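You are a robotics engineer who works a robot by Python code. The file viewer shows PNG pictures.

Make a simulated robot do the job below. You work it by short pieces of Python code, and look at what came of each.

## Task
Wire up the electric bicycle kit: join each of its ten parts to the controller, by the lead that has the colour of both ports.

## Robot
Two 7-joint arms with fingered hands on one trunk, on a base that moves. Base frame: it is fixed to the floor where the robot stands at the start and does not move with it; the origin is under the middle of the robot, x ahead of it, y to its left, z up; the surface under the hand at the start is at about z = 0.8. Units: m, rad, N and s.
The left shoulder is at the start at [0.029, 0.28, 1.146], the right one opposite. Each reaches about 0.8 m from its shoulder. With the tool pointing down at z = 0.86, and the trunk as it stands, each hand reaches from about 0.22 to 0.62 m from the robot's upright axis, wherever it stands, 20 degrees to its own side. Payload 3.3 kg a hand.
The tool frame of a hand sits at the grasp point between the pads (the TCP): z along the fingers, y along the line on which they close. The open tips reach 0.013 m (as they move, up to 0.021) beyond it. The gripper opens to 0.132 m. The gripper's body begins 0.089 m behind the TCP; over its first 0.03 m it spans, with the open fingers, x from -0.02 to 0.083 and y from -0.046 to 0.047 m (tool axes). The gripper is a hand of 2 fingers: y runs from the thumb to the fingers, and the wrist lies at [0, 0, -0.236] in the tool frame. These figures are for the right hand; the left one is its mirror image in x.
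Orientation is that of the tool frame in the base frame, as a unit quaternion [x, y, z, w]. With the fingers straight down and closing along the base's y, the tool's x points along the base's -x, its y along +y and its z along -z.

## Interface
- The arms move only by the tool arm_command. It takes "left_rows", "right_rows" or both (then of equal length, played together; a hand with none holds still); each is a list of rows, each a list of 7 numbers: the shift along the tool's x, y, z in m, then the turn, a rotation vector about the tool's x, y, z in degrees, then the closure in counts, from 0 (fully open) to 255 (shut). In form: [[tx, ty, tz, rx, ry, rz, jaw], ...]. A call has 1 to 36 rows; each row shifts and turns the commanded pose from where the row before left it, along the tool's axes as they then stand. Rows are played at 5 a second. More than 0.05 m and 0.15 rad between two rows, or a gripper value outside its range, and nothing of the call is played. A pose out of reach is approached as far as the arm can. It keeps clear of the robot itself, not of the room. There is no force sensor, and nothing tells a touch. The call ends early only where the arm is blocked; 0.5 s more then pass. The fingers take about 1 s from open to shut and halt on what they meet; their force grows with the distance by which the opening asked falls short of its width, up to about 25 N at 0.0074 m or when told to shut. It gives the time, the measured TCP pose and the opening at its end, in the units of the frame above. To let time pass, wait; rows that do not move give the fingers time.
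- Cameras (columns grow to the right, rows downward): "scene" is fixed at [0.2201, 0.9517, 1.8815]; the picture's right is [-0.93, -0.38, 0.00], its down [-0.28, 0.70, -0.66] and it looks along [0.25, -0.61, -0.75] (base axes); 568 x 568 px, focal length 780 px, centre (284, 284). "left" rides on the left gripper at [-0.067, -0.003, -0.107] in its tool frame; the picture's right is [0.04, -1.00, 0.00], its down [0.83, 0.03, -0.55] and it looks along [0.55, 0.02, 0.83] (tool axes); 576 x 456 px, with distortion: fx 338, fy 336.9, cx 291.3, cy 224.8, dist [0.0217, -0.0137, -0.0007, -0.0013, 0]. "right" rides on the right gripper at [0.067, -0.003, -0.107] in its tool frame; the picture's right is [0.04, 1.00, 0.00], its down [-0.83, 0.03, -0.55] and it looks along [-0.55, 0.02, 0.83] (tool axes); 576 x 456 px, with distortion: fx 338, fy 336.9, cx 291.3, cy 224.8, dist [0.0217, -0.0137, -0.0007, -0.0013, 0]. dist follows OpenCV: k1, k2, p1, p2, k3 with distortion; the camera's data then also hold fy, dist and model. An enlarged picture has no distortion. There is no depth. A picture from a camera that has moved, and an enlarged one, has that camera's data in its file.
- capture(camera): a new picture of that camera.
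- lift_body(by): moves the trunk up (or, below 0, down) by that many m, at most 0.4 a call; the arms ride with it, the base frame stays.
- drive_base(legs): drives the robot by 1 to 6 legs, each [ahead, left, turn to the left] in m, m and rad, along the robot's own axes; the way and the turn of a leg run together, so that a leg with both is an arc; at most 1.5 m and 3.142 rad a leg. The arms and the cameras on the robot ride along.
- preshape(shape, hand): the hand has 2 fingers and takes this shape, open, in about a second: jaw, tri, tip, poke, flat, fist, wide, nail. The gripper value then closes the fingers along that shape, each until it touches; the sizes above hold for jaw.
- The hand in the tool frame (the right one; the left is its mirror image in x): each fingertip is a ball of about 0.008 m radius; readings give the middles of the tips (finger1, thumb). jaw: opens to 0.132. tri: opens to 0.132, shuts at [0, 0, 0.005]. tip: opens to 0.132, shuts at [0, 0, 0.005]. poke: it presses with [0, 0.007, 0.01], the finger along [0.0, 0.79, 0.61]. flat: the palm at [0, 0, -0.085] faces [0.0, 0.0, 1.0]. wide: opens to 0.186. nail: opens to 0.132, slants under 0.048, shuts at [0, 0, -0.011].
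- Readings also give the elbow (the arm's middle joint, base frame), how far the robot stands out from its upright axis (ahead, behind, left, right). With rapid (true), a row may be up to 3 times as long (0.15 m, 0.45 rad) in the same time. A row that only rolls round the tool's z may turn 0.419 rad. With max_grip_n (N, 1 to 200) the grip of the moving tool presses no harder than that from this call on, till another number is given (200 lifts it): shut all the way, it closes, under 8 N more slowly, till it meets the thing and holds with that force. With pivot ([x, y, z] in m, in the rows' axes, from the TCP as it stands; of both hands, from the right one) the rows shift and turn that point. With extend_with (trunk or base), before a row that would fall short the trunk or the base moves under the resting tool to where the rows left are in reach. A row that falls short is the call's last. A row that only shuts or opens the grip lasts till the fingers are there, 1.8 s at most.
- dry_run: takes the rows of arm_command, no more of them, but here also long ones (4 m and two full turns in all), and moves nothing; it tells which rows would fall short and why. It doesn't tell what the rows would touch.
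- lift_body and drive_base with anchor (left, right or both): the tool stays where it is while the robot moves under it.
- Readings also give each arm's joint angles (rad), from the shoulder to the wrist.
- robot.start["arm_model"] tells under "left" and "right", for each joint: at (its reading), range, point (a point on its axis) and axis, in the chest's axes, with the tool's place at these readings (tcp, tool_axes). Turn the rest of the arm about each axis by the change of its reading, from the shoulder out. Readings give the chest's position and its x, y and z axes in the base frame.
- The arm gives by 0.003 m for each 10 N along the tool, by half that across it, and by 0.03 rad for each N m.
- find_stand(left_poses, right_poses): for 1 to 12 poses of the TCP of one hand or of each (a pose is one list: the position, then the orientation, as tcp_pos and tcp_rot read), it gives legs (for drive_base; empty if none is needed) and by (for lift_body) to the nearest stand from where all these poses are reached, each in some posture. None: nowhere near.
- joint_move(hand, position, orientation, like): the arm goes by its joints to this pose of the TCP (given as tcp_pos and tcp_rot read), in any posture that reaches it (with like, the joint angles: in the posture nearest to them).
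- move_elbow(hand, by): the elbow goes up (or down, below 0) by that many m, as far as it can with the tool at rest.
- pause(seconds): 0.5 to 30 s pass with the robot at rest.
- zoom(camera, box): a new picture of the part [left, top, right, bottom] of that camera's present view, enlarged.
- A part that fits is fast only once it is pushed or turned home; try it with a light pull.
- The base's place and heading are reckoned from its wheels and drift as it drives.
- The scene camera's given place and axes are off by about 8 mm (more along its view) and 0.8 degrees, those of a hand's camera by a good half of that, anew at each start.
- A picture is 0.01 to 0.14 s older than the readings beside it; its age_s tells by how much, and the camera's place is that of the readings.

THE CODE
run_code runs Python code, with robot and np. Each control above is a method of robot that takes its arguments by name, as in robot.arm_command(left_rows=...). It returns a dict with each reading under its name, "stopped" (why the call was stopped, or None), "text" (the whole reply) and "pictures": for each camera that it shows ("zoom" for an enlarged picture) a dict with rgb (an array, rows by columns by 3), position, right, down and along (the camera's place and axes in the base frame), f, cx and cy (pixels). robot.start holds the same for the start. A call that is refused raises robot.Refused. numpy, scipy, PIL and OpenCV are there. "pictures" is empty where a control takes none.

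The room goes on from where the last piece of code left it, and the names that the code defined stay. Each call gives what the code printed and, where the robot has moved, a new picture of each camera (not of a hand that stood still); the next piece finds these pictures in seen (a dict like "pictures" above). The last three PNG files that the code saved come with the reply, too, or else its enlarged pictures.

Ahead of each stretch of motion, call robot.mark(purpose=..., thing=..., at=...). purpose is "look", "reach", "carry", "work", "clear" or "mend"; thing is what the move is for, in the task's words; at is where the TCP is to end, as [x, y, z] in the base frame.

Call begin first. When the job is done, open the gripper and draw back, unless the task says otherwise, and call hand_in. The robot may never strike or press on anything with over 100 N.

Request:
begin()

```text
The code runs in /workdir/runs/start0.
t: 0.0
left_tcp_pos: [0.434, 0.2319, 1.1313]
left_tcp_rot: [0.001, 1.0, -0.001, -0.001]
left_width: 0.1321
left_shape: jaw
left_fingertips: [[-0.0002, 0.0742, 0.0052], [-0.0003, -0.0744, 0.0057]]
left_joint angles: [2.587, 0.016, -2.545, 1.108, -1.445, 1.234, -2.505]
left_elbow: [0.2088, 0.2681, 1.3734]
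right_tcp_pos: [0.3851, -0.1393, 1.071]
right_tcp_rot: [0.0, 1.0, -0.001, -0.001]
right_width: 0.132
right_shape: jaw
right_fingertips: [[-0.0003, 0.0737, 0.0051], [0.0003, -0.0733, 0.0049]]
right_joint angles: [2.429, 0.147, -1.918, 1.492, -1.461, 0.815, 1.244]
right_elbow: [0.2379, -0.2972, 1.352]
trunk travel left (down, up): [-0.428, 0.333]
robot x, y, heading: [0.0028, -0.0008, -0.002]
stands out: [0.525, 0.28, 0.343, 0.362]
chest position: [0.0123, -0.0011, 1.1468]
chest axes: [[0.999, 0.0, -0.0449], [0.0, 1.0, -0.0001], [0.0449, 0.0001, 0.999]]
at 0 s; pictures: scene, right, left
```

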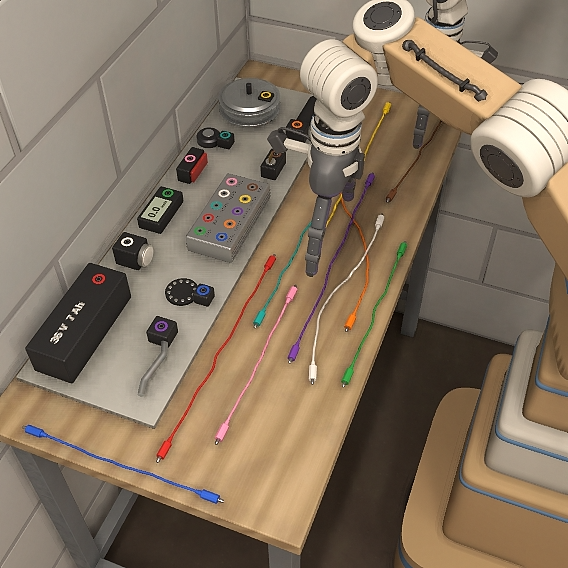

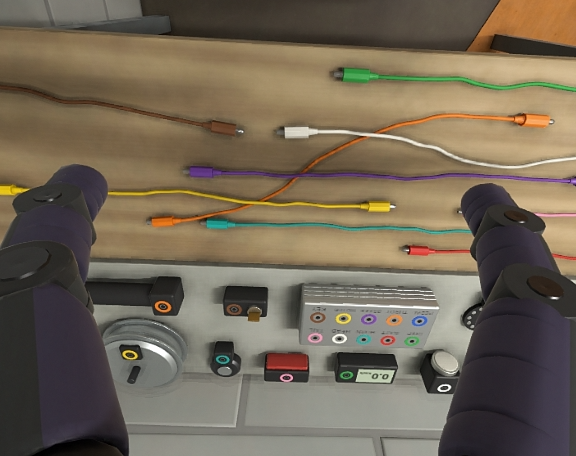

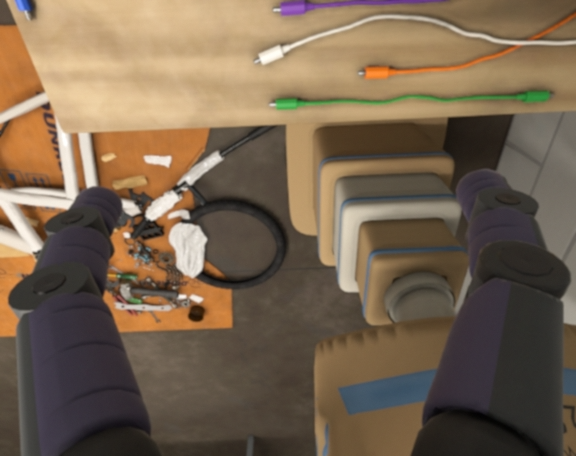

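```python
import numpy as np, cv2, json
from PIL import Image
print(robot.start.keys())
for k,v in robot.start['pictures'].items():
    print(k,{a:b for a,b in v.items() if a!='rgb'})
print(robot.start['arm_model'])
z=robot.zoom(camera='scene',box=[170,150,290,270])
z=robot.zoom(camera='scene',box=[180,60,330,210])
z=robot.zoom(camera='right',box=[280,260,460,400])
print(z['text'])
print({a:b for a,b in z['pictures']['zoom'].items() if a!='rgb'})
```

```text
dict_keys(['stopped', 'text', 't', 'left_tcp_pos', 'left_tcp_rot', 'left_width', 'left_shape', 'left_fingertips', 'left_joint angles', 'left_elbow', 'right_tcp_pos', 'right_tcp_rot', 'right_width', 'right_shape', 'right_fingertips', 'right_joint angles', 'right_elbow', 'trunk travel left (down, up)', 'robot x, y, heading', 'stands out', 'chest position', 'chest axes', 'pictures', 'arm_model'])
scene {'position': array([0.2201, 0.9517, 1.8815]), 'right': array([-0.9265, -0.3762,  0.    ]), 'down': array([-0.2832,  0.6973, -0.6585]), 'along': array([ 0.2477, -0.6101, -0.7526]), 'f': 780.3, 'cx': 284.0, 'cy': 284.0, 'age_s': 0.088}
right {'position': array([ 0.3197, -0.1412,  1.1807]), 'right': array([-0.0414,  0.9992, -0.0016]), 'down': array([0.8325, 0.0353, 0.5528]), 'along': array([ 0.5524,  0.0215, -0.8333]), 'f': 338.0, 'cx': 291.3, 'cy': 224.8, 'fy': 336.9, 'dist': array([ 0.0217, -0.0137, -0.0007, -0.0013,  0.    ]), 'model': 'radial', 'age_s': 0.044}
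left {'position': array([0.5008, 0.2295, 1.2368]), 'right': array([-4.230e-02, -9.991e-01,  9.000e-04]), 'down': array([-0.8323,  0.0358,  0.5531]), 'along': array([-0.5526,  0.0226, -0.8331]), 'f': 338.0, 'cx': 291.3, 'cy': 224.8, 'fy': 336.9, 'dist': array([ 0.0217, -0.0137, -0.0007, -0.0013,  0.    ]), 'model': 'radial', 'age_s': 0.025}
{'left': {'at': [2.5871, 0.01623, -2.54452, 1.10776, -1.44583, 1.2343, -2.50455], 'range': [[-1.15192, 2.96706], [-0.40143, 2.56563], [-2.56563, 2.56563], [0.03491, 2.51327], [-1.46608, 1.46608], [-2.00713, 2.00713], [-3.00197, 3.00197]], 'point': [[0.0155, 0.214, 0.0008], [0.0155, 0.2801, 0.0009], [0.0612, 0.2815, 0.0753], [0.1879, 0.2689, 0.237], [0.3642, 0.1782, 0.264], [0.405, 0.2319, 0.2426], [0.4076, 0.2319, 0.1876]], 'axis': [[0.0, -1.0, -0.0001], [-0.8522, -0.0001, 0.5232], [-0.5231, -0.0161, -0.8521], [0.4721, 0.8269, -0.3055], [-0.1511, -0.2655, -0.9522], [-0.8029, 0.5949, -0.0385], [-0.0478, 0.0001, 0.9989]], 'slides': [False, False, False, False, False, False, False], 'tcp': [0.4163, 0.2319, 0.0065], 'tool_axes': [[-0.9989, 0.0001, -0.0478], [0.0001, 1.0, -0.0001], [0.0478, -0.0001, -0.9989]]}, 'right': {'at': [2.4302, 0.14748, -1.91777, 1.49226, -1.46136, 0.81559, 1.24407], 'range': [[-1.15192, 2.96706], [-0.40143, 2.56563], [-2.56563, 2.56563], [0.03491, 2.51327], [-1.46608, 1.46608], [-2.00713, 2.00713], [-3.00197, 3.00197]], 'point': [[0.0155, -0.2143, 0.0008], [0.0155, -0.2804, 0.0008], [0.0717, -0.2932, 0.0665], [0.2126, -0.2968, 0.2164], [0.3087, -0.1217, 0.2267], [0.3597, -0.1383, 0.1806], [0.3624, -0.1383, 0.1256]], 'axis': [[0.0, -1.0, -0.0001], [0.76, 0.0001, -0.6499], [0.6429, -0.147, 0.7517], [-0.6822, 0.3363, 0.6492], [0.6136, -0.2195, 0.7585], [0.3207, 0.9471, 0.0146], [0.0477, -0.0008, -0.9989]], 'slides': [False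, False, False, False, False, False, False], 'tcp': [0.371, -0.1385, -0.0555], 'tool_axes': [[-0.9989, 0.0001, -0.0477], [0.0001, 1.0, -0.0008], [0.0477, -0.0008, -0.9989]]}}
3.21 times; it has an f, cx and cy of its own
{'position': array([ 0.3197, -0.1412,  1.1807]), 'right': array([-0.0414,  0.9992, -0.0016]), 'down': array([0.8325, 0.0353, 0.5528]), 'along': array([ 0.5524,  0.0215, -0.8333]), 'f': 1084.5, 'cx': 36.1, 'cy': -110.3, 'age_s': 0.044}
at 0 s; pictures: 002_zoom.png, 003_zoom.png, 004_zoom.png
```

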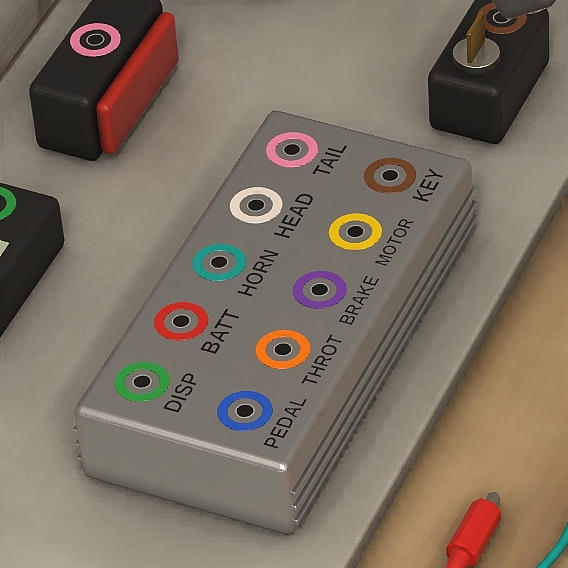

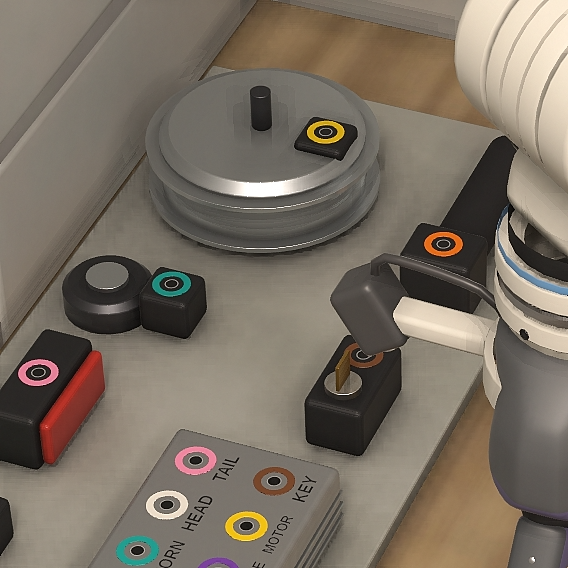

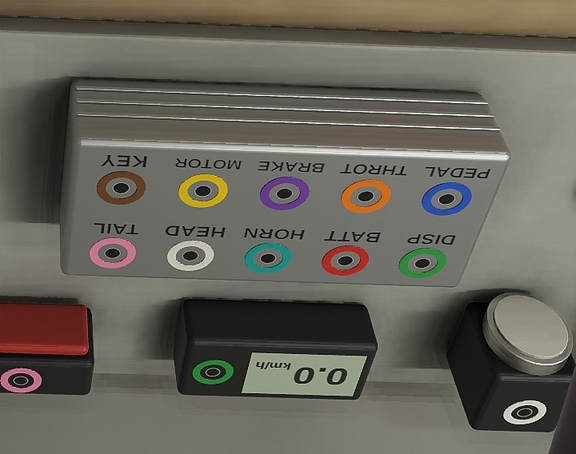

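```python
z=robot.zoom(camera='scene',box=[260,300,370,410])
z=robot.zoom(camera='scene',box=[140,410,250,520])
z=robot.zoom(camera='right',box=[200,100,330,200])
```

```text
at 0 s; pictures: 005_zoom.png, 006_zoom.png, 007_zoom.png
```

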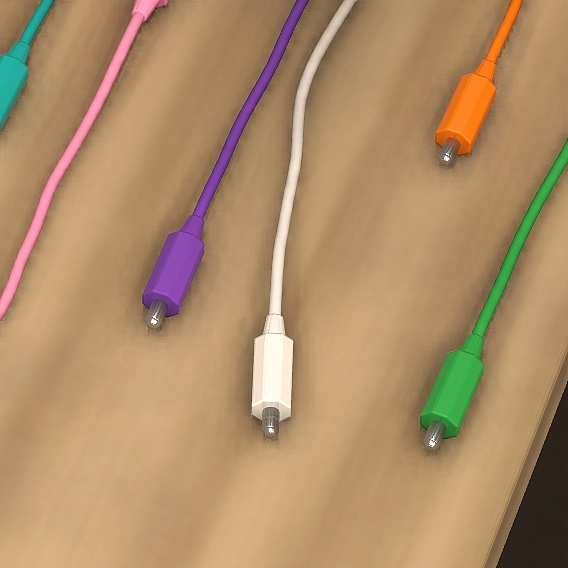

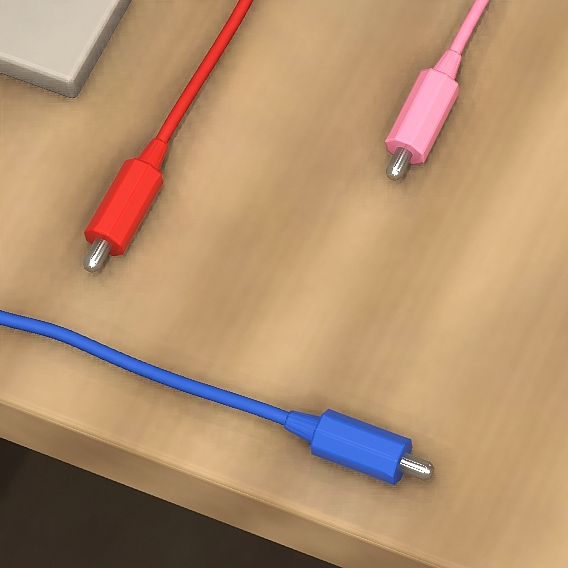

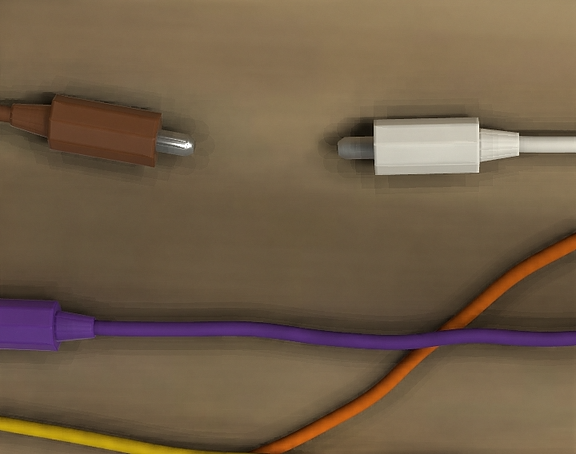

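```python
z=robot.zoom(camera='scene',box=[0,220,240,460])
z=robot.zoom(camera='scene',box=[220,50,480,310])
z=robot.zoom(camera='left',box=[240,0,420,130])
```

```text
at 0 s; pictures: 008_zoom.png, 009_zoom.png, 010_zoom.png
```

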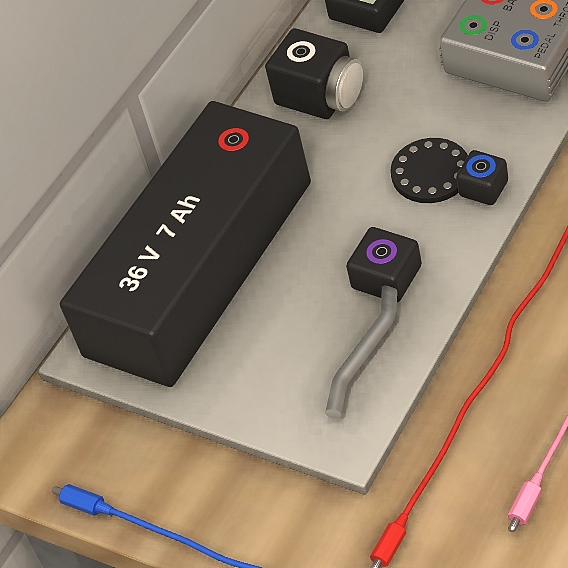

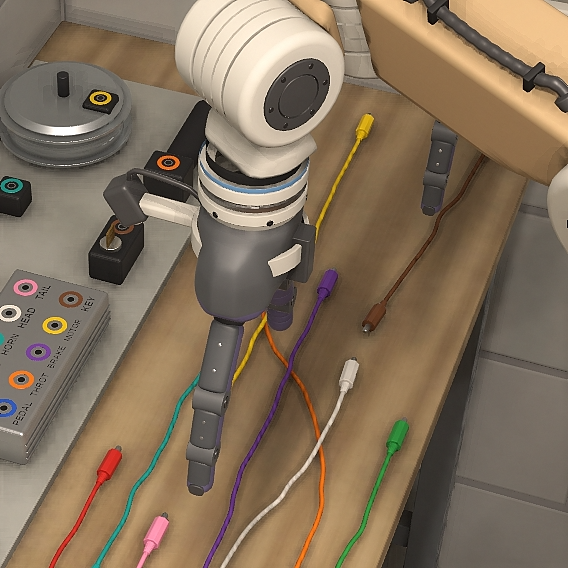

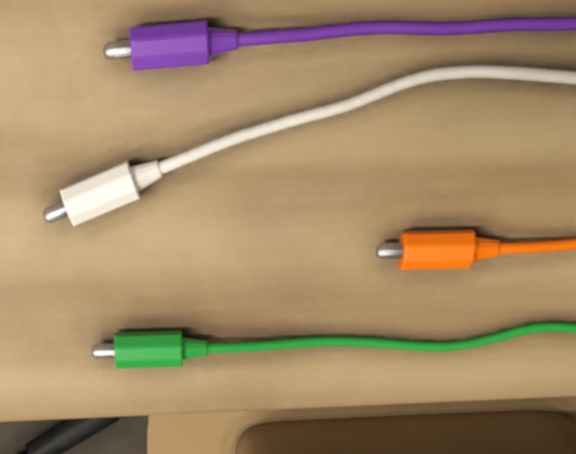

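```python
from scipy.spatial.transform import Rotation as R
from scipy.optimize import least_squares
def cam(p):
    return dict(p=np.array(p['position'],float),M=np.array([p['right'],p['down'],p['along']],float),f=p['f'],fy=p.get('fy',p['f']),cx=p['cx'],cy=p['cy'],dist=p.get('dist',None),rgb=p['rgb'])
def ray(c,u,v):
    if c['dist'] is not None:
        K=np.array([[c['f'],0,c['cx']],[0,c['fy'],c['cy']],[0,0,1]])
        x,y=cv2.undistortPoints(np.array([[[u,v]]],float),K,np.array(c['dist'],float))[0,0]
    else:
        x,y=(u-c['cx'])/c['f'],(v-c['cy'])/c['fy']
    d=c['M'].T@np.array([x,y,1.]); return d/np.linalg.norm(d)
def onz(c,u,v,z):
    d=ray(c,u,v); return c['p']+d*(z-c['p'][2])/d[2]
def proj(c,P):
    P=np.atleast_2d(P); q=(P-c['p'])@c['M'].T
    x,y=q[:,0]/q[:,2],q[:,1]/q[:,2]
    if c['dist'] is not None:
        k1,k2,p1,p2,k3=c['dist']; r2=x*x+y*y; a=1+k1*r2+k2*r2**2
        x,y=x*a+2*p1*x*y+p2*(r2+2*x*x), y*a+p1*(r2+2*y*y)+2*p2*x*y
    return np.squeeze(np.stack([c['f']*x+c['cx'],c['fy']*y+c['cy']],1))
def tri(obs):
    A=np.zeros((3,3));b=np.zeros(3)
    for c,u,v in obs:
        d=ray(c,u,v);Q=np.eye(3)-np.outer(d,d);A+=Q;b+=Q@c['p']
    P=np.linalg.solve(A,b)
    return P,[float(np.linalg.norm(np.cross(P-c['p'],ray(c,u,v)))) for c,u,v in obs]
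def Z(camera,box):
    return cam(robot.zoom(camera=camera,box=[int(b) for b in box])['pictures']['zoom'])
def mosaic(camera,S=4,box=None):
    W,H=(568,568) if camera=='scene' else (576,456)
    base=cam(robot.capture(camera=camera)['pictures'][camera])
    if box is None: box=[0,0,W,H]
    tw,th=W//S,H//S
    out=np.zeros(((box[3]-box[1])*S,(box[2]-box[0])*S,3),np.uint8)
    f=base['f']*S; cx=(base['cx']-box[0])*S; cy=(base['cy']-box[1])*S
    st=0.9
    xs=list(np.arange(box[0],box[2]-tw,int(tw*st)))+[max(box[2]-tw,0)]
    ys=list(np.arange(box[1],box[3]-th,int(th*st)))+[max(box[3]-th,0)]
    for y in ys:
        for x in xs:
            z=Z(camera,[x,y,x+tw,y+th])
            s=f/z['f']
            A=np.array([[s,0,cx-s*z['cx']],[0,s,cy-s*z['cy']]])
            w=cv2.warpAffine(z['rgb'],A,(out.shape[1],out.shape[0]),flags=cv2.INTER_LINEAR)
            m=cv2.warpAffine(np.full(z['rgb'].shape[:2],255,np.uint8),A,(out.shape[1],out.shape[0]),flags=cv2.INTER_LINEAR)
            out[m==255]=w[m==255]
    c=dict(base); c.update(f=f,fy=f,cx=cx,cy=cy,dist=None,rgb=out); return c
import time
t0=time.time()
S0=mosaic('scene');print(time.time()-t0)
R0=mosaic('right');L0=mosaic('left',box=[0,0,576,228]);print(time.time()-t0)
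Image.fromarray(L0['rgb']).save('L0.png');Image.fromarray(R0['rgb']).save('R0.png');Image.fromarray(S0['rgb']).save('S0.png')
```

```text
31.997754335403442
79.11076760292053
at 0 s; pictures: none, as the robot has not moved
```

View /workdir/runs/start0/S0.png

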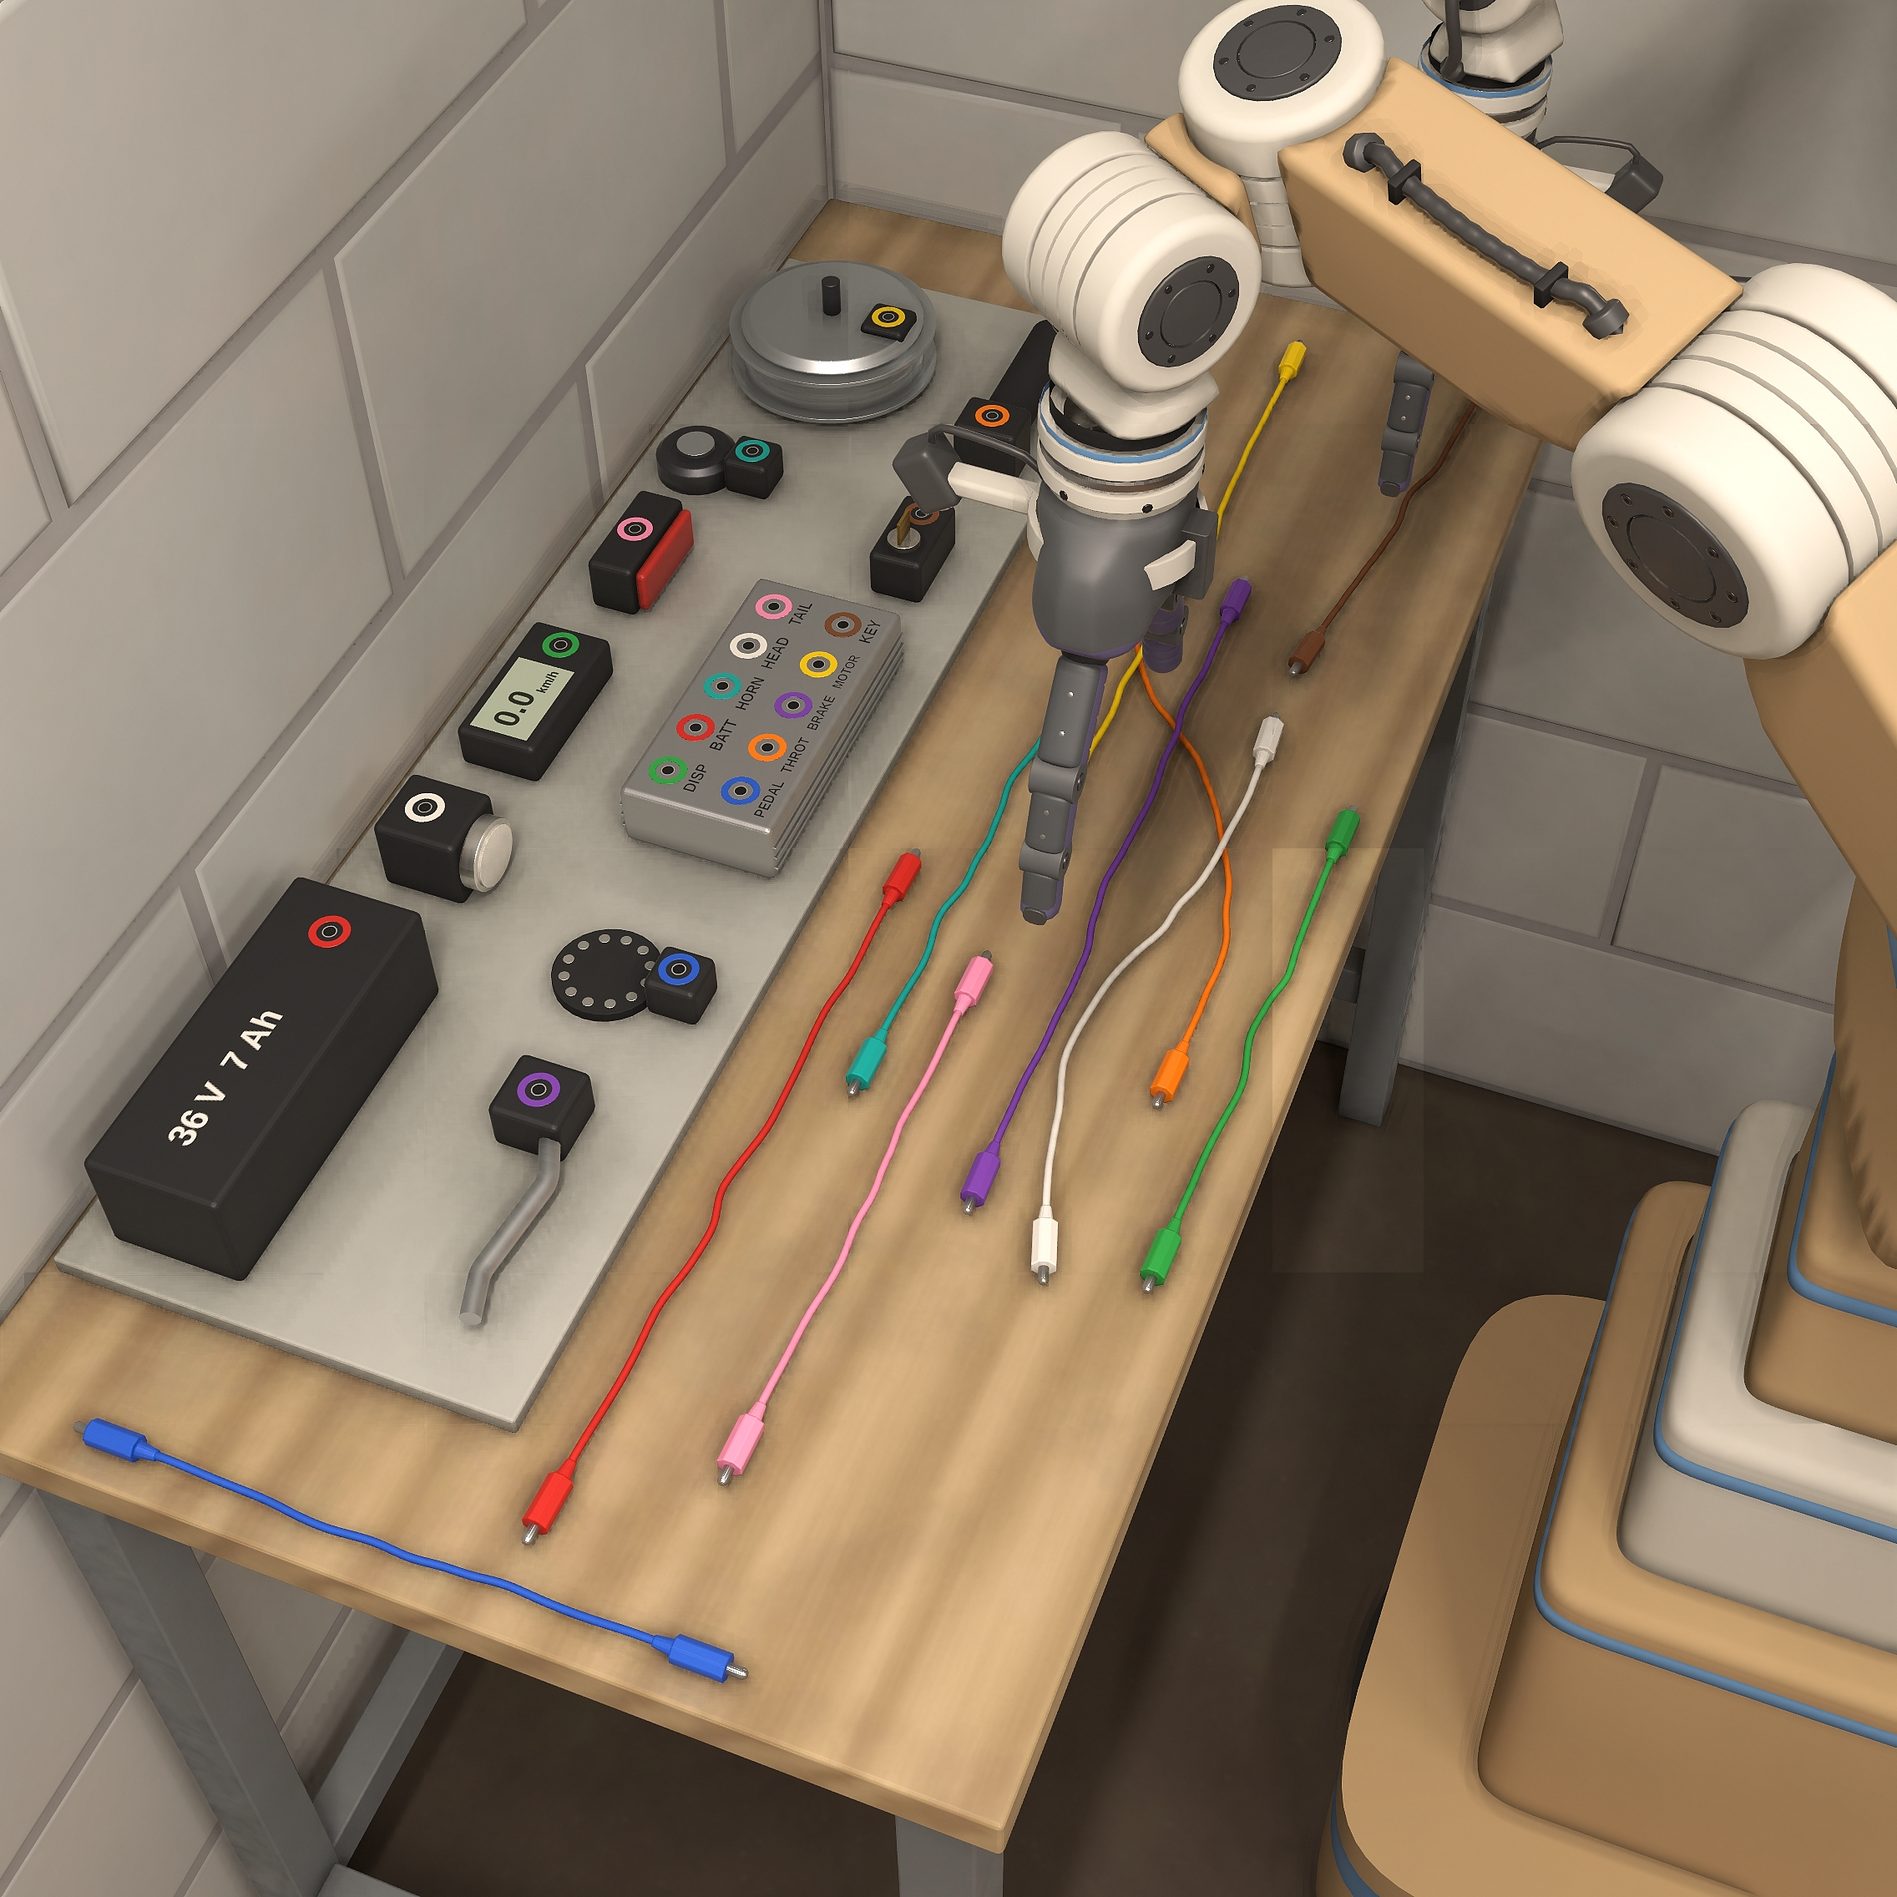

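View /workdir/runs/start0/R0.png

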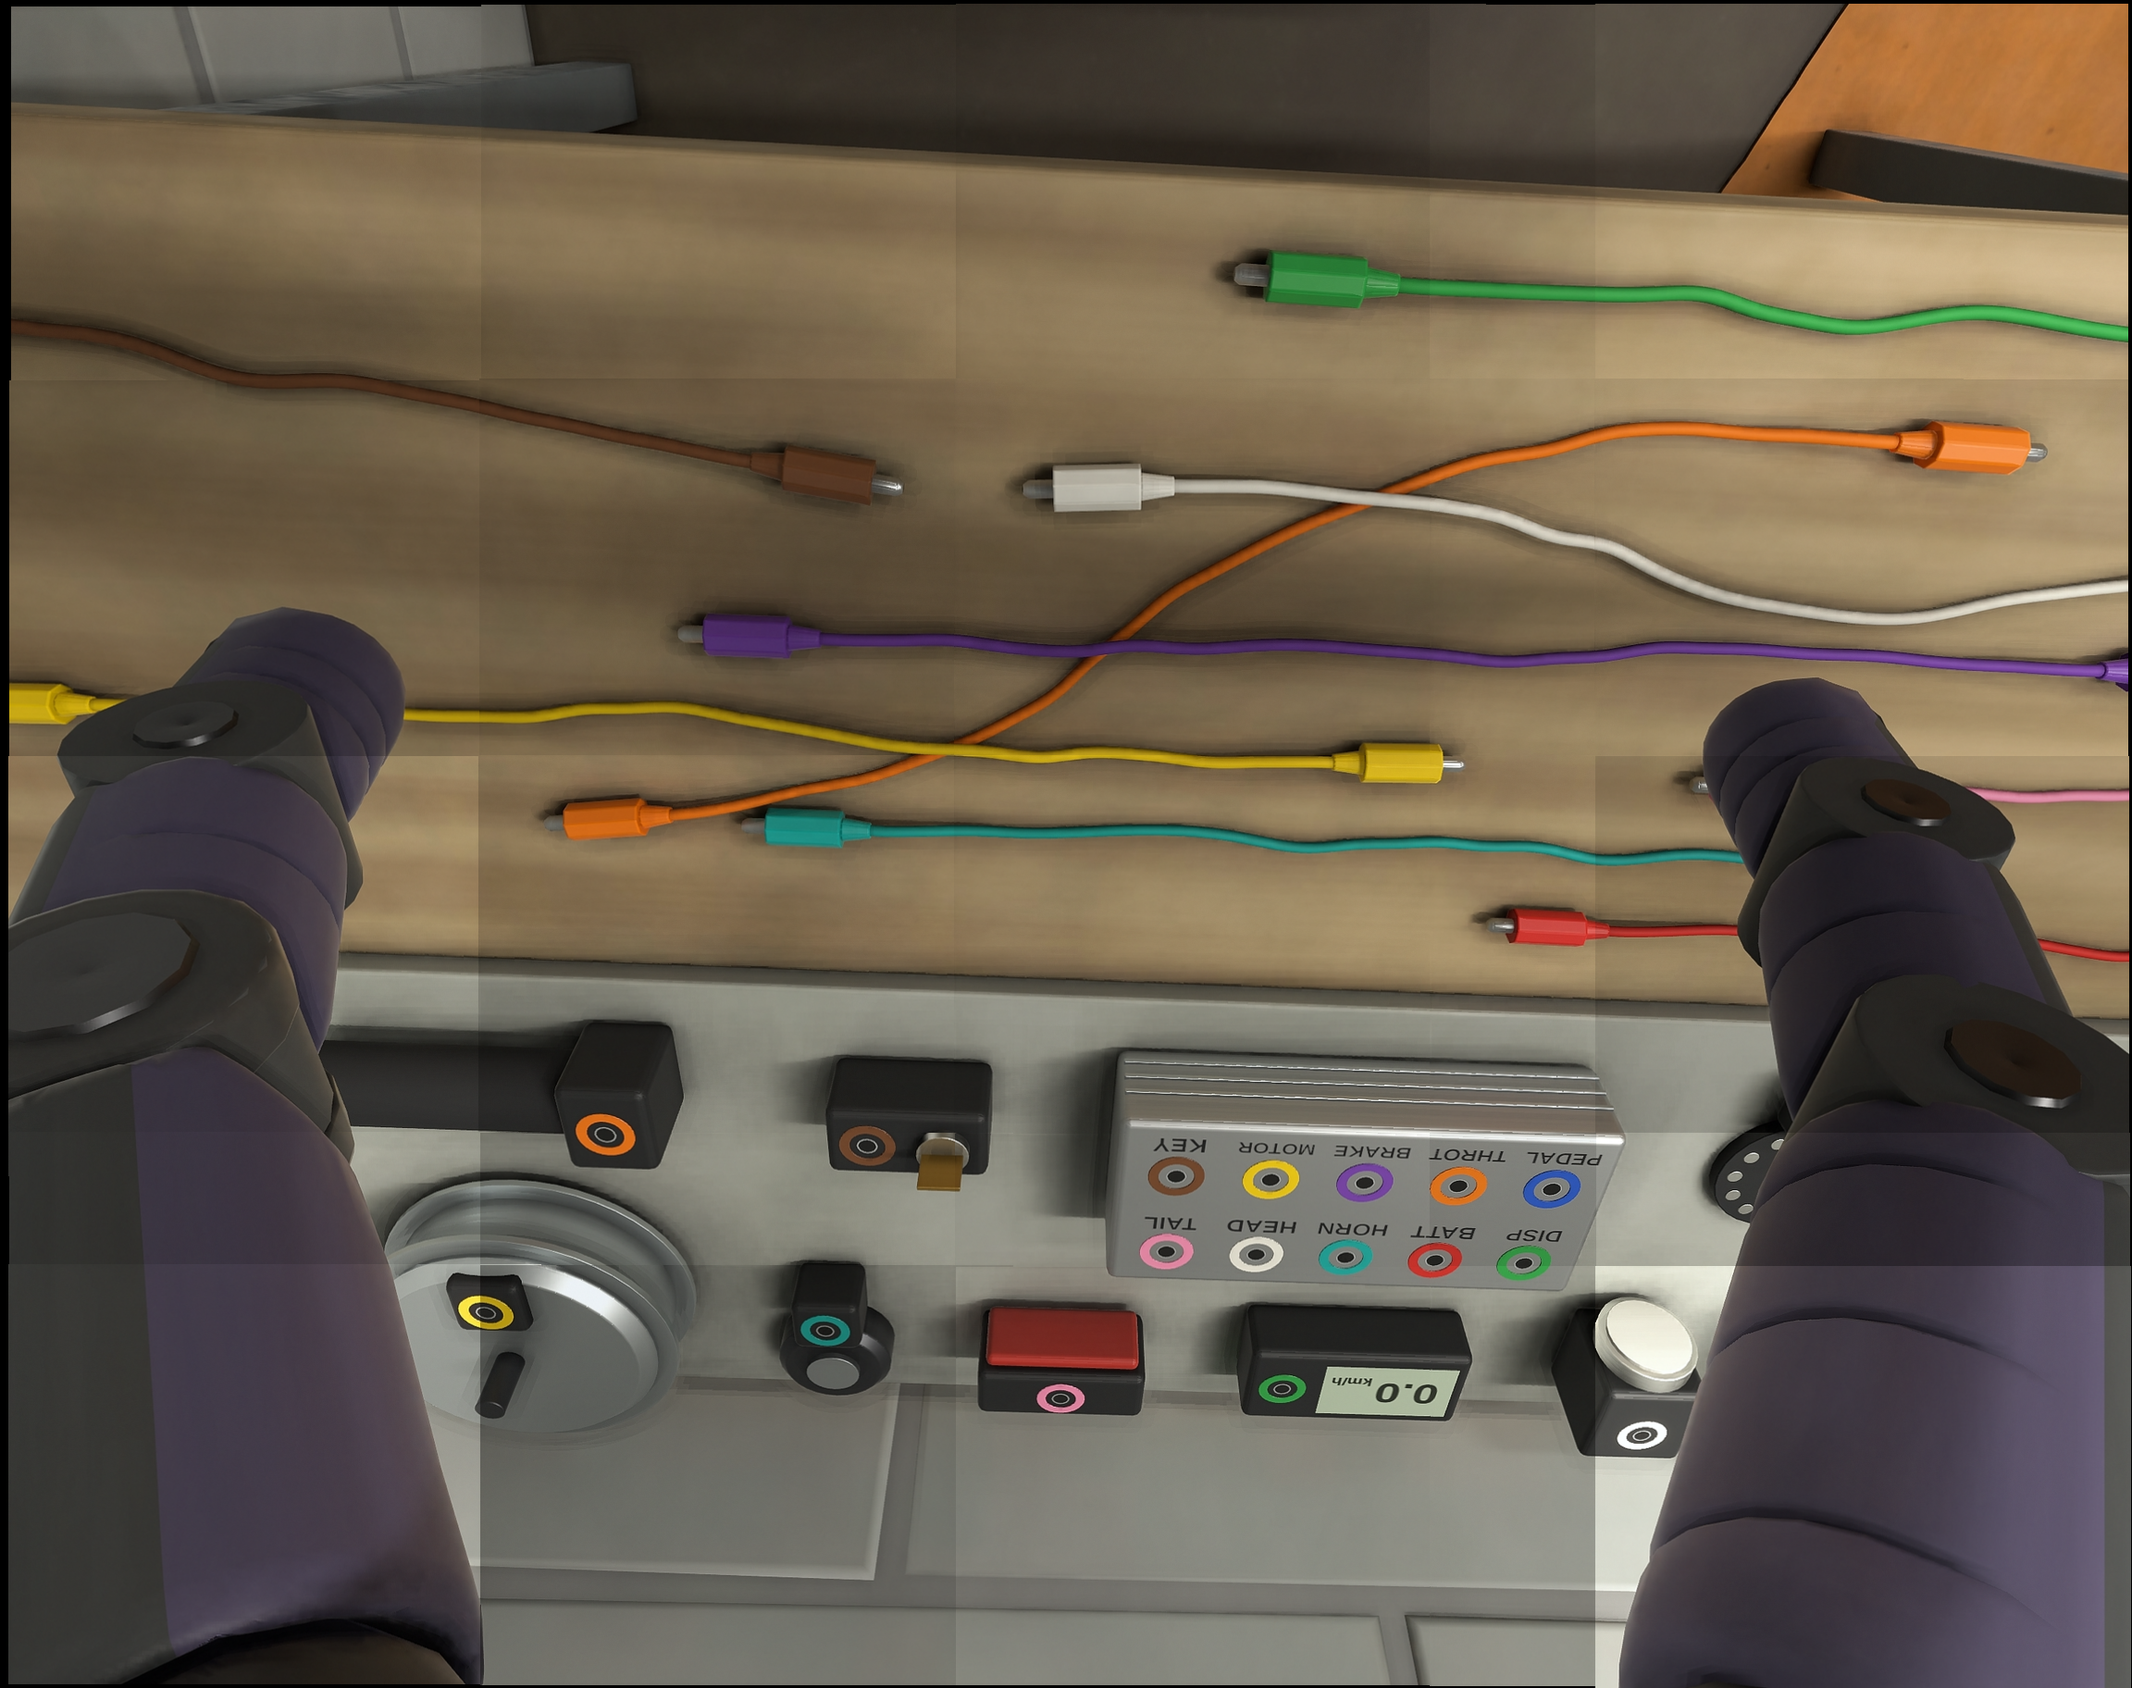

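```python
ss=2272/1932; rs=2304/2158
Sp=dict(C_pink=(788,617),C_white=(762,657),C_teal=(735,698),C_red=(708,741),C_green=(680,784),C_brown=(858,636),C_yellow=(833,676),C_purple=(807,718),C_orange=(781,761),C_blue=(754,805),
P_yellow=(905,323),P_orange=(1010,423),P_teal=(766,459),P_brown=(938,524),P_pink=(646,538),P_green=(570,657),P_white=(432,822),P_red=(335,948),P_blue=(691,986),P_purple=(548,1109),
greenR=(1368,844),whiteR=(1292,751),brownL=(1331,661),purpleR=(1259,611),orangeL=(1191,1092),redR=(920,891),brownLtip=(1318,686),orangeLtip=(1179,1127))
Rp=dict(C_brown=(1190,1190),C_yellow=(1286,1193),C_purple=(1381,1196),C_orange=(1476,1200),C_blue=(1570,1203),C_pink=(1180,1266),C_white=(1271,1269),C_teal=(1362,1272),C_red=(1452,1275),C_green=(1542,1278),
P_orange=(612,1148),P_brown=(877,1159),P_yellow=(491,1328),P_teal=(835,1346),P_pink=(1073,1415),P_green=(1297,1405),P_white=(1661,1452),
greenR=(1332,283),whiteR=(1110,493),brownL=(838,480),purpleR=(756,643),orangeL=(1998,453),redR=(1566,938),brownLtip=(912,493),orangeLtip=(2070,458))
for k in Sp:
    if k in Rp:
        P,e=tri([(S0,Sp[k][0]*ss,Sp[k][1]*ss),(R0,Rp[k][0]*rs,Rp[k][1]*rs)]);print(k,P.round(4),np.round(e,4))
Image.fromarray(L0['rgb'][:560]).resize((1152,280)).save('L0s.png')
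```

```text
C_pink [ 0.7521 -0.0901  0.8493] [0.0061 0.0061]
C_white [ 0.7513 -0.0528  0.85  ] [0.006 0.006]
C_teal [ 0.7506 -0.0156  0.8507] [0.0059 0.0059]
C_red [0.7497 0.0213 0.851 ] [0.0054 0.0054]
C_green [0.7489 0.0579 0.8518] [0.0053 0.0053]
C_brown [ 0.707  -0.0899  0.8495] [0.0066 0.0066]
C_yellow [ 0.706  -0.0526  0.8505] [0.0066 0.0066]
C_purple [ 0.7054 -0.0156  0.8509] [0.0064 0.0064]
C_orange [0.7045 0.0213 0.8518] [0.006 0.006]
C_blue [0.7037 0.0578 0.8522] [0.0058 0.0058]
P_yellow [ 0.8035 -0.381   0.8494] [0.0052 0.0052]
P_orange [ 0.7025 -0.316   0.8415] [0.0073 0.0073]
P_teal [ 0.8384 -0.2402  0.8302] [0.0055 0.0055]
P_brown [ 0.7088 -0.2135  0.837 ] [0.0068 0.0068]
P_pink [ 0.866  -0.1299  0.8432] [0.005 0.005]
P_green [ 0.8631 -0.0252  0.8367] [0.0045 0.0045]
P_white [0.8584 0.1375 0.8573] [0.0036 0.0036]
greenR [ 0.3881 -0.0752  0.8191] [0.0089 0.0089]
whiteR [ 0.4496 -0.1322  0.8143] [0.0097 0.0097]
brownL [ 0.45   -0.2126  0.8148] [0.0108 0.0108]
purpleR [ 0.5064 -0.2455  0.807 ] [0.0102 0.0102]
orangeL [0.4246 0.1244 0.8144] [0.0073 0.0073]
redR [0.6098 0.0459 0.8092] [0.0072 0.0072]
brownLtip [ 0.4523 -0.191   0.8132] [0.0096 0.0096]
orangeLtip [0.4243 0.1468 0.813 ] [0.0062 0.0062]
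at 0 s; pictures: L0s.png
```

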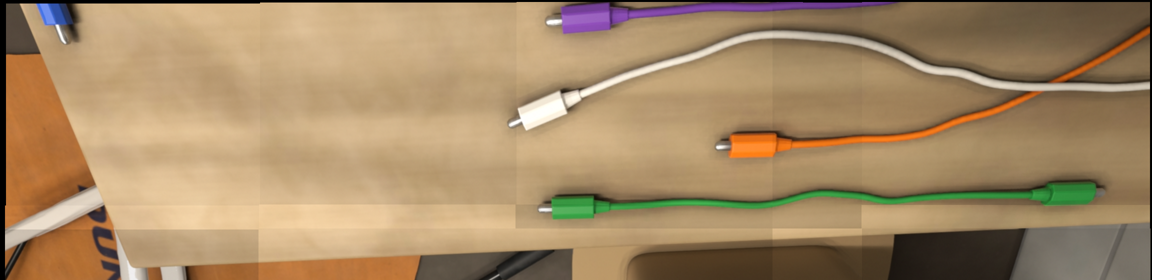

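```python
st=robot.start
def pose(r,h): return np.array(r[h+'_tcp_pos'],float),R.from_quat(r[h+'_tcp_rot']).as_matrix()
Sp.update(purpleL=(998,1201),whiteL=(1063,1264),greenL=(1182,1279),blueNtip=(759,1704),tcorner=(1021,1862),
  pinkL=(754,1470),pinkR=(991,998),redL=(557,1529),tealL=(882,1081),blueN=(713,1690),blueF=(116,1466),yellowR=(1316,367))
Lp=dict(purpleL=(586,17),whiteL=(543,109),orangeL=(753,145),greenL=(573,207),greenR=(1072,193),blueNtip=(67,42),tcorner=(132,265),orangeLtip=(716,145))
Rp.update(orangeR=(610,828),tealR=(814,837),yellowL=(1418,772),yellowR=(25,711))
obs=[('S',k,np.array(v)*ss) for k,v in Sp.items()]+[('R',k,np.array(v)*rs) for k,v in Rp.items()]+[('L',k,np.array(v)*2.) for k,v in Lp.items()]
names=sorted({o[1] for o in obs})
C0=dict(S=S0,R=R0,L=L0)
def adj(c,d):
    c=dict(c); c['p']=c['p']+d[:3]; c['M']=c['M']@R.from_rotvec(d[3:]).as_matrix().T; return c
onT=[n for n in names if n[:2] not in('C_','P_') and n!='tcorner']
x0=[]
for n in names:
    o=[o for o in obs if o[1]==n][0]
    x0+=list(onz(C0[o[0]],*o[2],0.807 if n in onT else 0.84))
pl,Rl=pose(st,'left');pr,Rr=pose(st,'right')
fing=[(pl+Rl@np.array(st['left_fingertips'][0]),np.array((1057,922))*ss),(pr+Rr@np.array(st['right_fingertips'][0]),np.array((1417,489))*ss),(pl+Rl@np.array(st['left_fingertips'][1]),np.array((1185,668))*ss)]
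def res(x):
    cs={k:adj(C0[k],x[6*i:6*i+6]) for i,k in enumerate('SRL')}
    zt,zc=x[18:20];P=dict(zip(names,x[20:].reshape(-1,3)));r=[]
    for c,n,uv in obs: r+=list((proj(cs[c],P[n])-uv)/(1.0 if n[:2] in('C_','P_') else 2.5))
    for F,uv in fing: r+=list((proj(cs['S'],F)-uv)/8)
    for n in names:
        if n in onT: r.append((P[n][2]-zt)/0.0005)
        if n[:2]=='C_': r.append((P[n][2]-zc)/0.0002)
    r.append((P['tcorner'][2]-zt+0.007)/0.002)
    r.append((P['P_red'][2]-0.875)/0.01);r.append((P['P_blue'][2]-0.83)/0.01);r.append((P['P_purple'][2]-0.835)/0.01)
    r+=list(x[:3]/0.006)+list(x[3:6]/0.009)+list(x[6:9]/0.003)+list(x[9:12]/0.006)+list(x[12:15]/0.003)+list(x[15:18]/0.006)
    return np.array(r)
s=least_squares(res,np.r_[np.zeros(18),0.807,0.85,x0]);print(s.cost,s.x[:20].round(4))
PT=dict(zip(names,s.x[20:].reshape(-1,3)))
for n in names: print(n,PT[n].round(4))
S1,R1,L1=[adj(C0[k],s.x[6*i:6*i+6]) for i,k in enumerate('SRL')]
zt=s.x[18]-0.007
for n,uv,z in [('wallcorner',(847,203),zt),('wall near',(0,1340),zt),('table FR',(1570,440),zt),('table far-left',(0,1478),zt),('board NL',(525,1450),zt+.008),('board FL',(56,1280),zt+.008),('board FR',(803,264),zt+.008),('rightwall',(1330,310),zt)]:
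    print(n,onz(S1,uv[0]*ss,uv[1]*ss,z).round(3))
for F,uv in fing: print(proj(S1,F)/ss,uv/ss)
```

```text
14.625934286453003 [-2.100e-03 -2.800e-03 -1.000e-04  8.800e-03 -3.300e-03 -1.520e-02
  3.600e-03 -4.000e-04 -2.900e-03 -1.000e-04  1.600e-03  3.100e-03
 -1.700e-03 -2.500e-03  6.500e-03 -3.000e-03  5.400e-03 -2.400e-03
  8.068e-01  8.515e-01]
C_blue [0.6947 0.0566 0.8515]
C_brown [ 0.6944 -0.0883  0.8515]
C_green [0.739  0.0566 0.8515]
C_orange [0.6947 0.0206 0.8515]
C_pink [ 0.7385 -0.0885  0.8516]
C_purple [ 0.6946 -0.0157  0.8515]
C_red [0.7389 0.0204 0.8515]
C_teal [ 0.7389 -0.0158  0.8515]
C_white [ 0.7386 -0.0522  0.8515]
C_yellow [ 0.6944 -0.052   0.8515]
P_blue [0.6813 0.1696 0.83  ]
P_brown [ 0.6924 -0.2072  0.8426]
P_green [ 0.8489 -0.0252  0.8389]
P_orange [ 0.6818 -0.3027  0.8514]
P_pink [ 0.8483 -0.127   0.8474]
P_purple [0.7115 0.2718 0.835 ]
P_red [0.8402 0.2444 0.875 ]
P_teal [ 0.8175 -0.2325  0.8373]
P_white [0.8481 0.1348 0.8573]
P_yellow [ 0.7766 -0.3631  0.8617]
blueF [0.8159 0.5108 0.8068]
blueN [0.5125 0.5123 0.8068]
blueNtip [0.4907 0.5108 0.8067]
brownL [ 0.4438 -0.2119  0.8068]
brownLtip [ 0.4463 -0.19    0.8067]
greenL [0.3895 0.2363 0.8067]
greenR [ 0.3835 -0.0743  0.8069]
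orangeL [0.4205 0.1266 0.8069]
orangeLtip [0.421  0.1487 0.8066]
orangeR [ 0.5701 -0.2993  0.8068]
pinkL [0.5403 0.4072 0.8068]
pinkR [0.5396 0.1032 0.8068]
purpleL [0.4894 0.2241 0.8067]
purpleR [ 0.4974 -0.2411  0.8067]
redL [0.6111 0.4668 0.8068]
redR [0.603  0.0458 0.8068]
tcorner [0.3629 0.5326 0.7986]
tealL [0.5722 0.1756 0.8068]
tealR [ 0.5706 -0.2285  0.8068]
whiteL [0.4457 0.2503 0.8069]
whiteR [ 0.444  -0.1313  0.8068]
yellowL [ 0.5349 -0.022   0.8068]
yellowR [ 0.5328 -0.4844  0.8067]
wallcorner [ 0.903 -0.561  0.8  ]
wall near [0.91  0.469 0.8  ]
table FR [ 0.36  -0.478  0.8  ]
table far-left [0.866 0.533 0.8  ]
board NL [0.643 0.436 0.808]
board FL [0.9   0.434 0.808]
board FR [ 0.898 -0.47   0.808]
rightwall [ 0.544 -0.559  0.8  ]
[1059.83806674  914.6085808 ] [1057.  922.]
[1416.97815889  486.84006604] [1417.  489.]
[1181.87401387  666.75061317] [1185.  668.]
at 0 s; pictures: none, as the robot has not moved
```

```python
Lz=Z('left',[270,100,576,342]); Lz=adj(Lz,s.x[12:18])
Sz=Z('scene',[330,300,568,568]); Sz=adj(Sz,s.x[0:6])
Sz2=Z('scene',[0,400,330,568]); Sz2=adj(Sz2,s.x[0:6])
```

```text
at 0 s; pictures: 079_zoom.png, 080_zoom.png, 081_zoom.png
```

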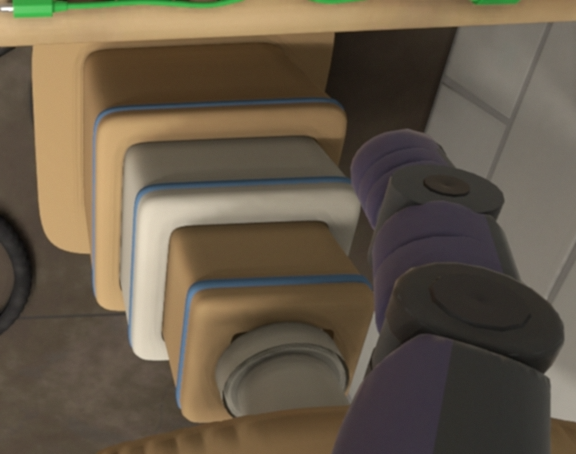

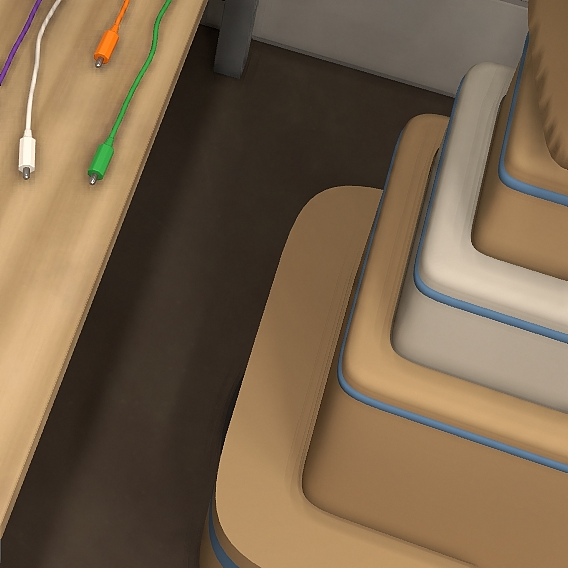

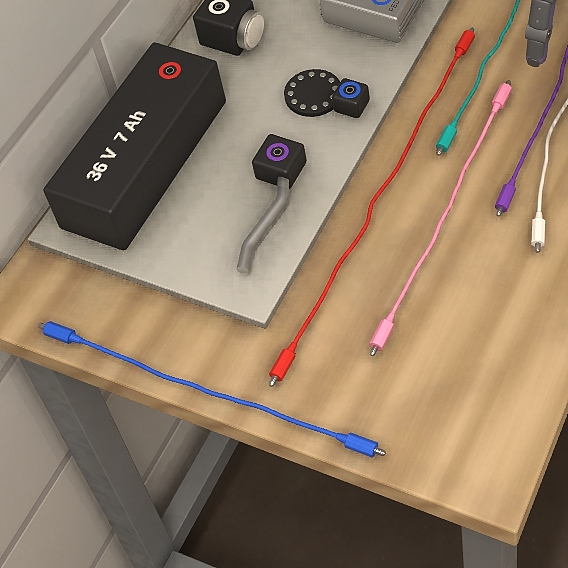

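```python
for n,a,b in [('st1 FL',(100,114),(346,388)),('st2 FL',(138,191),(421,286)),('st3 FL',(191,289),(505,181)),('st1 bottom',(88,57),(306,500))]:
    P,e=tri([(Lz,*a),(Sz,*b)]);print(n,P.round(3),np.round(e,3))
print(onz(Sz,250,350,0.2),onz(Sz,310,200,0.2),onz(Sz,228,76,0), onz(Sz2,215,480,0.2))
AM=st['arm_model']
def chest(r): return np.array(r['chest position']),np.array(r['chest axes']).T
def rotm(a,t):
    K=np.array([[0,-a[2],a[1]],[a[2],0,-a[0]],[-a[1],a[0],0]]);return np.eye(3)+np.sin(t)*K+(1-np.cos(t))*K@K
AX={h:np.array(AM[h]['axis'])/np.linalg.norm(AM[h]['axis'],axis=1)[:,None] for h in AM}
PP={h:np.array(AM[h]['point']) for h in AM}
Q0={h:np.array(AM[h]['at']) for h in AM}; RG={h:np.array(AM[h]['range']) for h in AM}
def fk(h,q):
    Rm=np.eye(3);t=np.zeros(3);pts=[];axs=[]
    for i in range(7):
        pts.append(Rm@PP[h][i]+t);axs.append(Rm@AX[h][i])
        Ri=rotm(AX[h][i],q[i]-Q0[h][i]);ti=PP[h][i]-Ri@PP[h][i]
        t=Rm@ti+t;Rm=Rm@Ri
    return Rm@np.array(AM[h]['tcp'])+t,Rm@np.array(AM[h]['tool_axes']).T,np.array(pts),np.array(axs)
cp,cR=chest(st)
for h in AM:
    p,Rm,pts,axs=fk(h,Q0[h]);print(h,cp+cR@p,(cR@Rm).round(3),(cp+pts@cR.T).round(3))
    p,Rm,pts,axs=fk(h,np.zeros(7));print(p.round(3),Rm.round(2),pts.round(3),axs.round(2))
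```

```text
st1 FL [0.154 0.16  0.448] [0.002 0.002]
st2 FL [0.122 0.127 0.602] [0.002 0.002]
st3 FL [0.085 0.091 0.738] [0. 0.]
st1 bottom [0.151 0.162 0.2  ] [0.001 0.001]
[0.2516091 0.0154326 0.2      ] [ 0.23557194 -0.20205414  0.2       ] [ 0.3949386  -0.50050182  0.        ] [0.83748679 0.37897181 0.2       ]
left [0.42847555 0.23080065 1.13457844] [[-1.     0.     0.003]
 [ 0.     1.    -0.   ]
 [-0.003 -0.    -1.   ]] [[0.028 0.213 1.147]
 [0.028 0.279 1.147]
 [0.077 0.28  1.219]
 [0.211 0.268 1.375]
 [0.388 0.177 1.394]
 [0.428 0.231 1.371]
 [0.428 0.231 1.316]]
[ 0.019  0.28  -0.796] [[ 0.  1.  0.]
 [ 1. -0. -0.]
 [-0.  0. -1.]] [[ 0.016  0.214  0.001]
 [ 0.016  0.28   0.001]
 [ 0.016  0.28  -0.087]
 [ 0.045  0.28  -0.29 ]
 [ 0.017  0.28  -0.489]
 [ 0.018  0.28  -0.559]
 [ 0.018  0.28  -0.614]] [[ 0. -1. -0.]
 [ 1. -0.  0.]
 [-0. -0.  1.]
 [-0. -1. -0.]
 [ 1. -0.  0.]
 [ 0. -1. -0.]
 [-0.  0.  1.]]
right [ 0.38043705 -0.13960555  1.07471145] [[-1.     0.     0.003]
 [ 0.     1.    -0.001]
 [-0.003 -0.001 -1.   ]] [[ 0.028 -0.215  1.147]
 [ 0.028 -0.281  1.147]
 [ 0.087 -0.294  1.21 ]
 [ 0.234 -0.298  1.353]
 [ 0.331 -0.123  1.359]
 [ 0.38  -0.139  1.311]
 [ 0.38  -0.139  1.256]]
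[ 0.019 -0.28  -0.795] [[-0.  1.  0.]
 [ 1.  0.  0.]
 [ 0.  0. -1.]] [[ 0.016 -0.214  0.001]
 [ 0.016 -0.28   0.001]
 [ 0.016 -0.28  -0.087]
 [ 0.045 -0.28  -0.29 ]
 [ 0.017 -0.28  -0.488]
 [ 0.018 -0.28  -0.559]
 [ 0.018 -0.28  -0.614]] [[ 0. -1. -0.]
 [-1.  0. -0.]
 [ 0.  0. -1.]
 [ 0. -1. -0.]
 [-1. -0. -0.]
 [ 0. -1. -0.]
 [ 0.  0. -1.]]
at 0 s; pictures: none, as the robot has not moved
```

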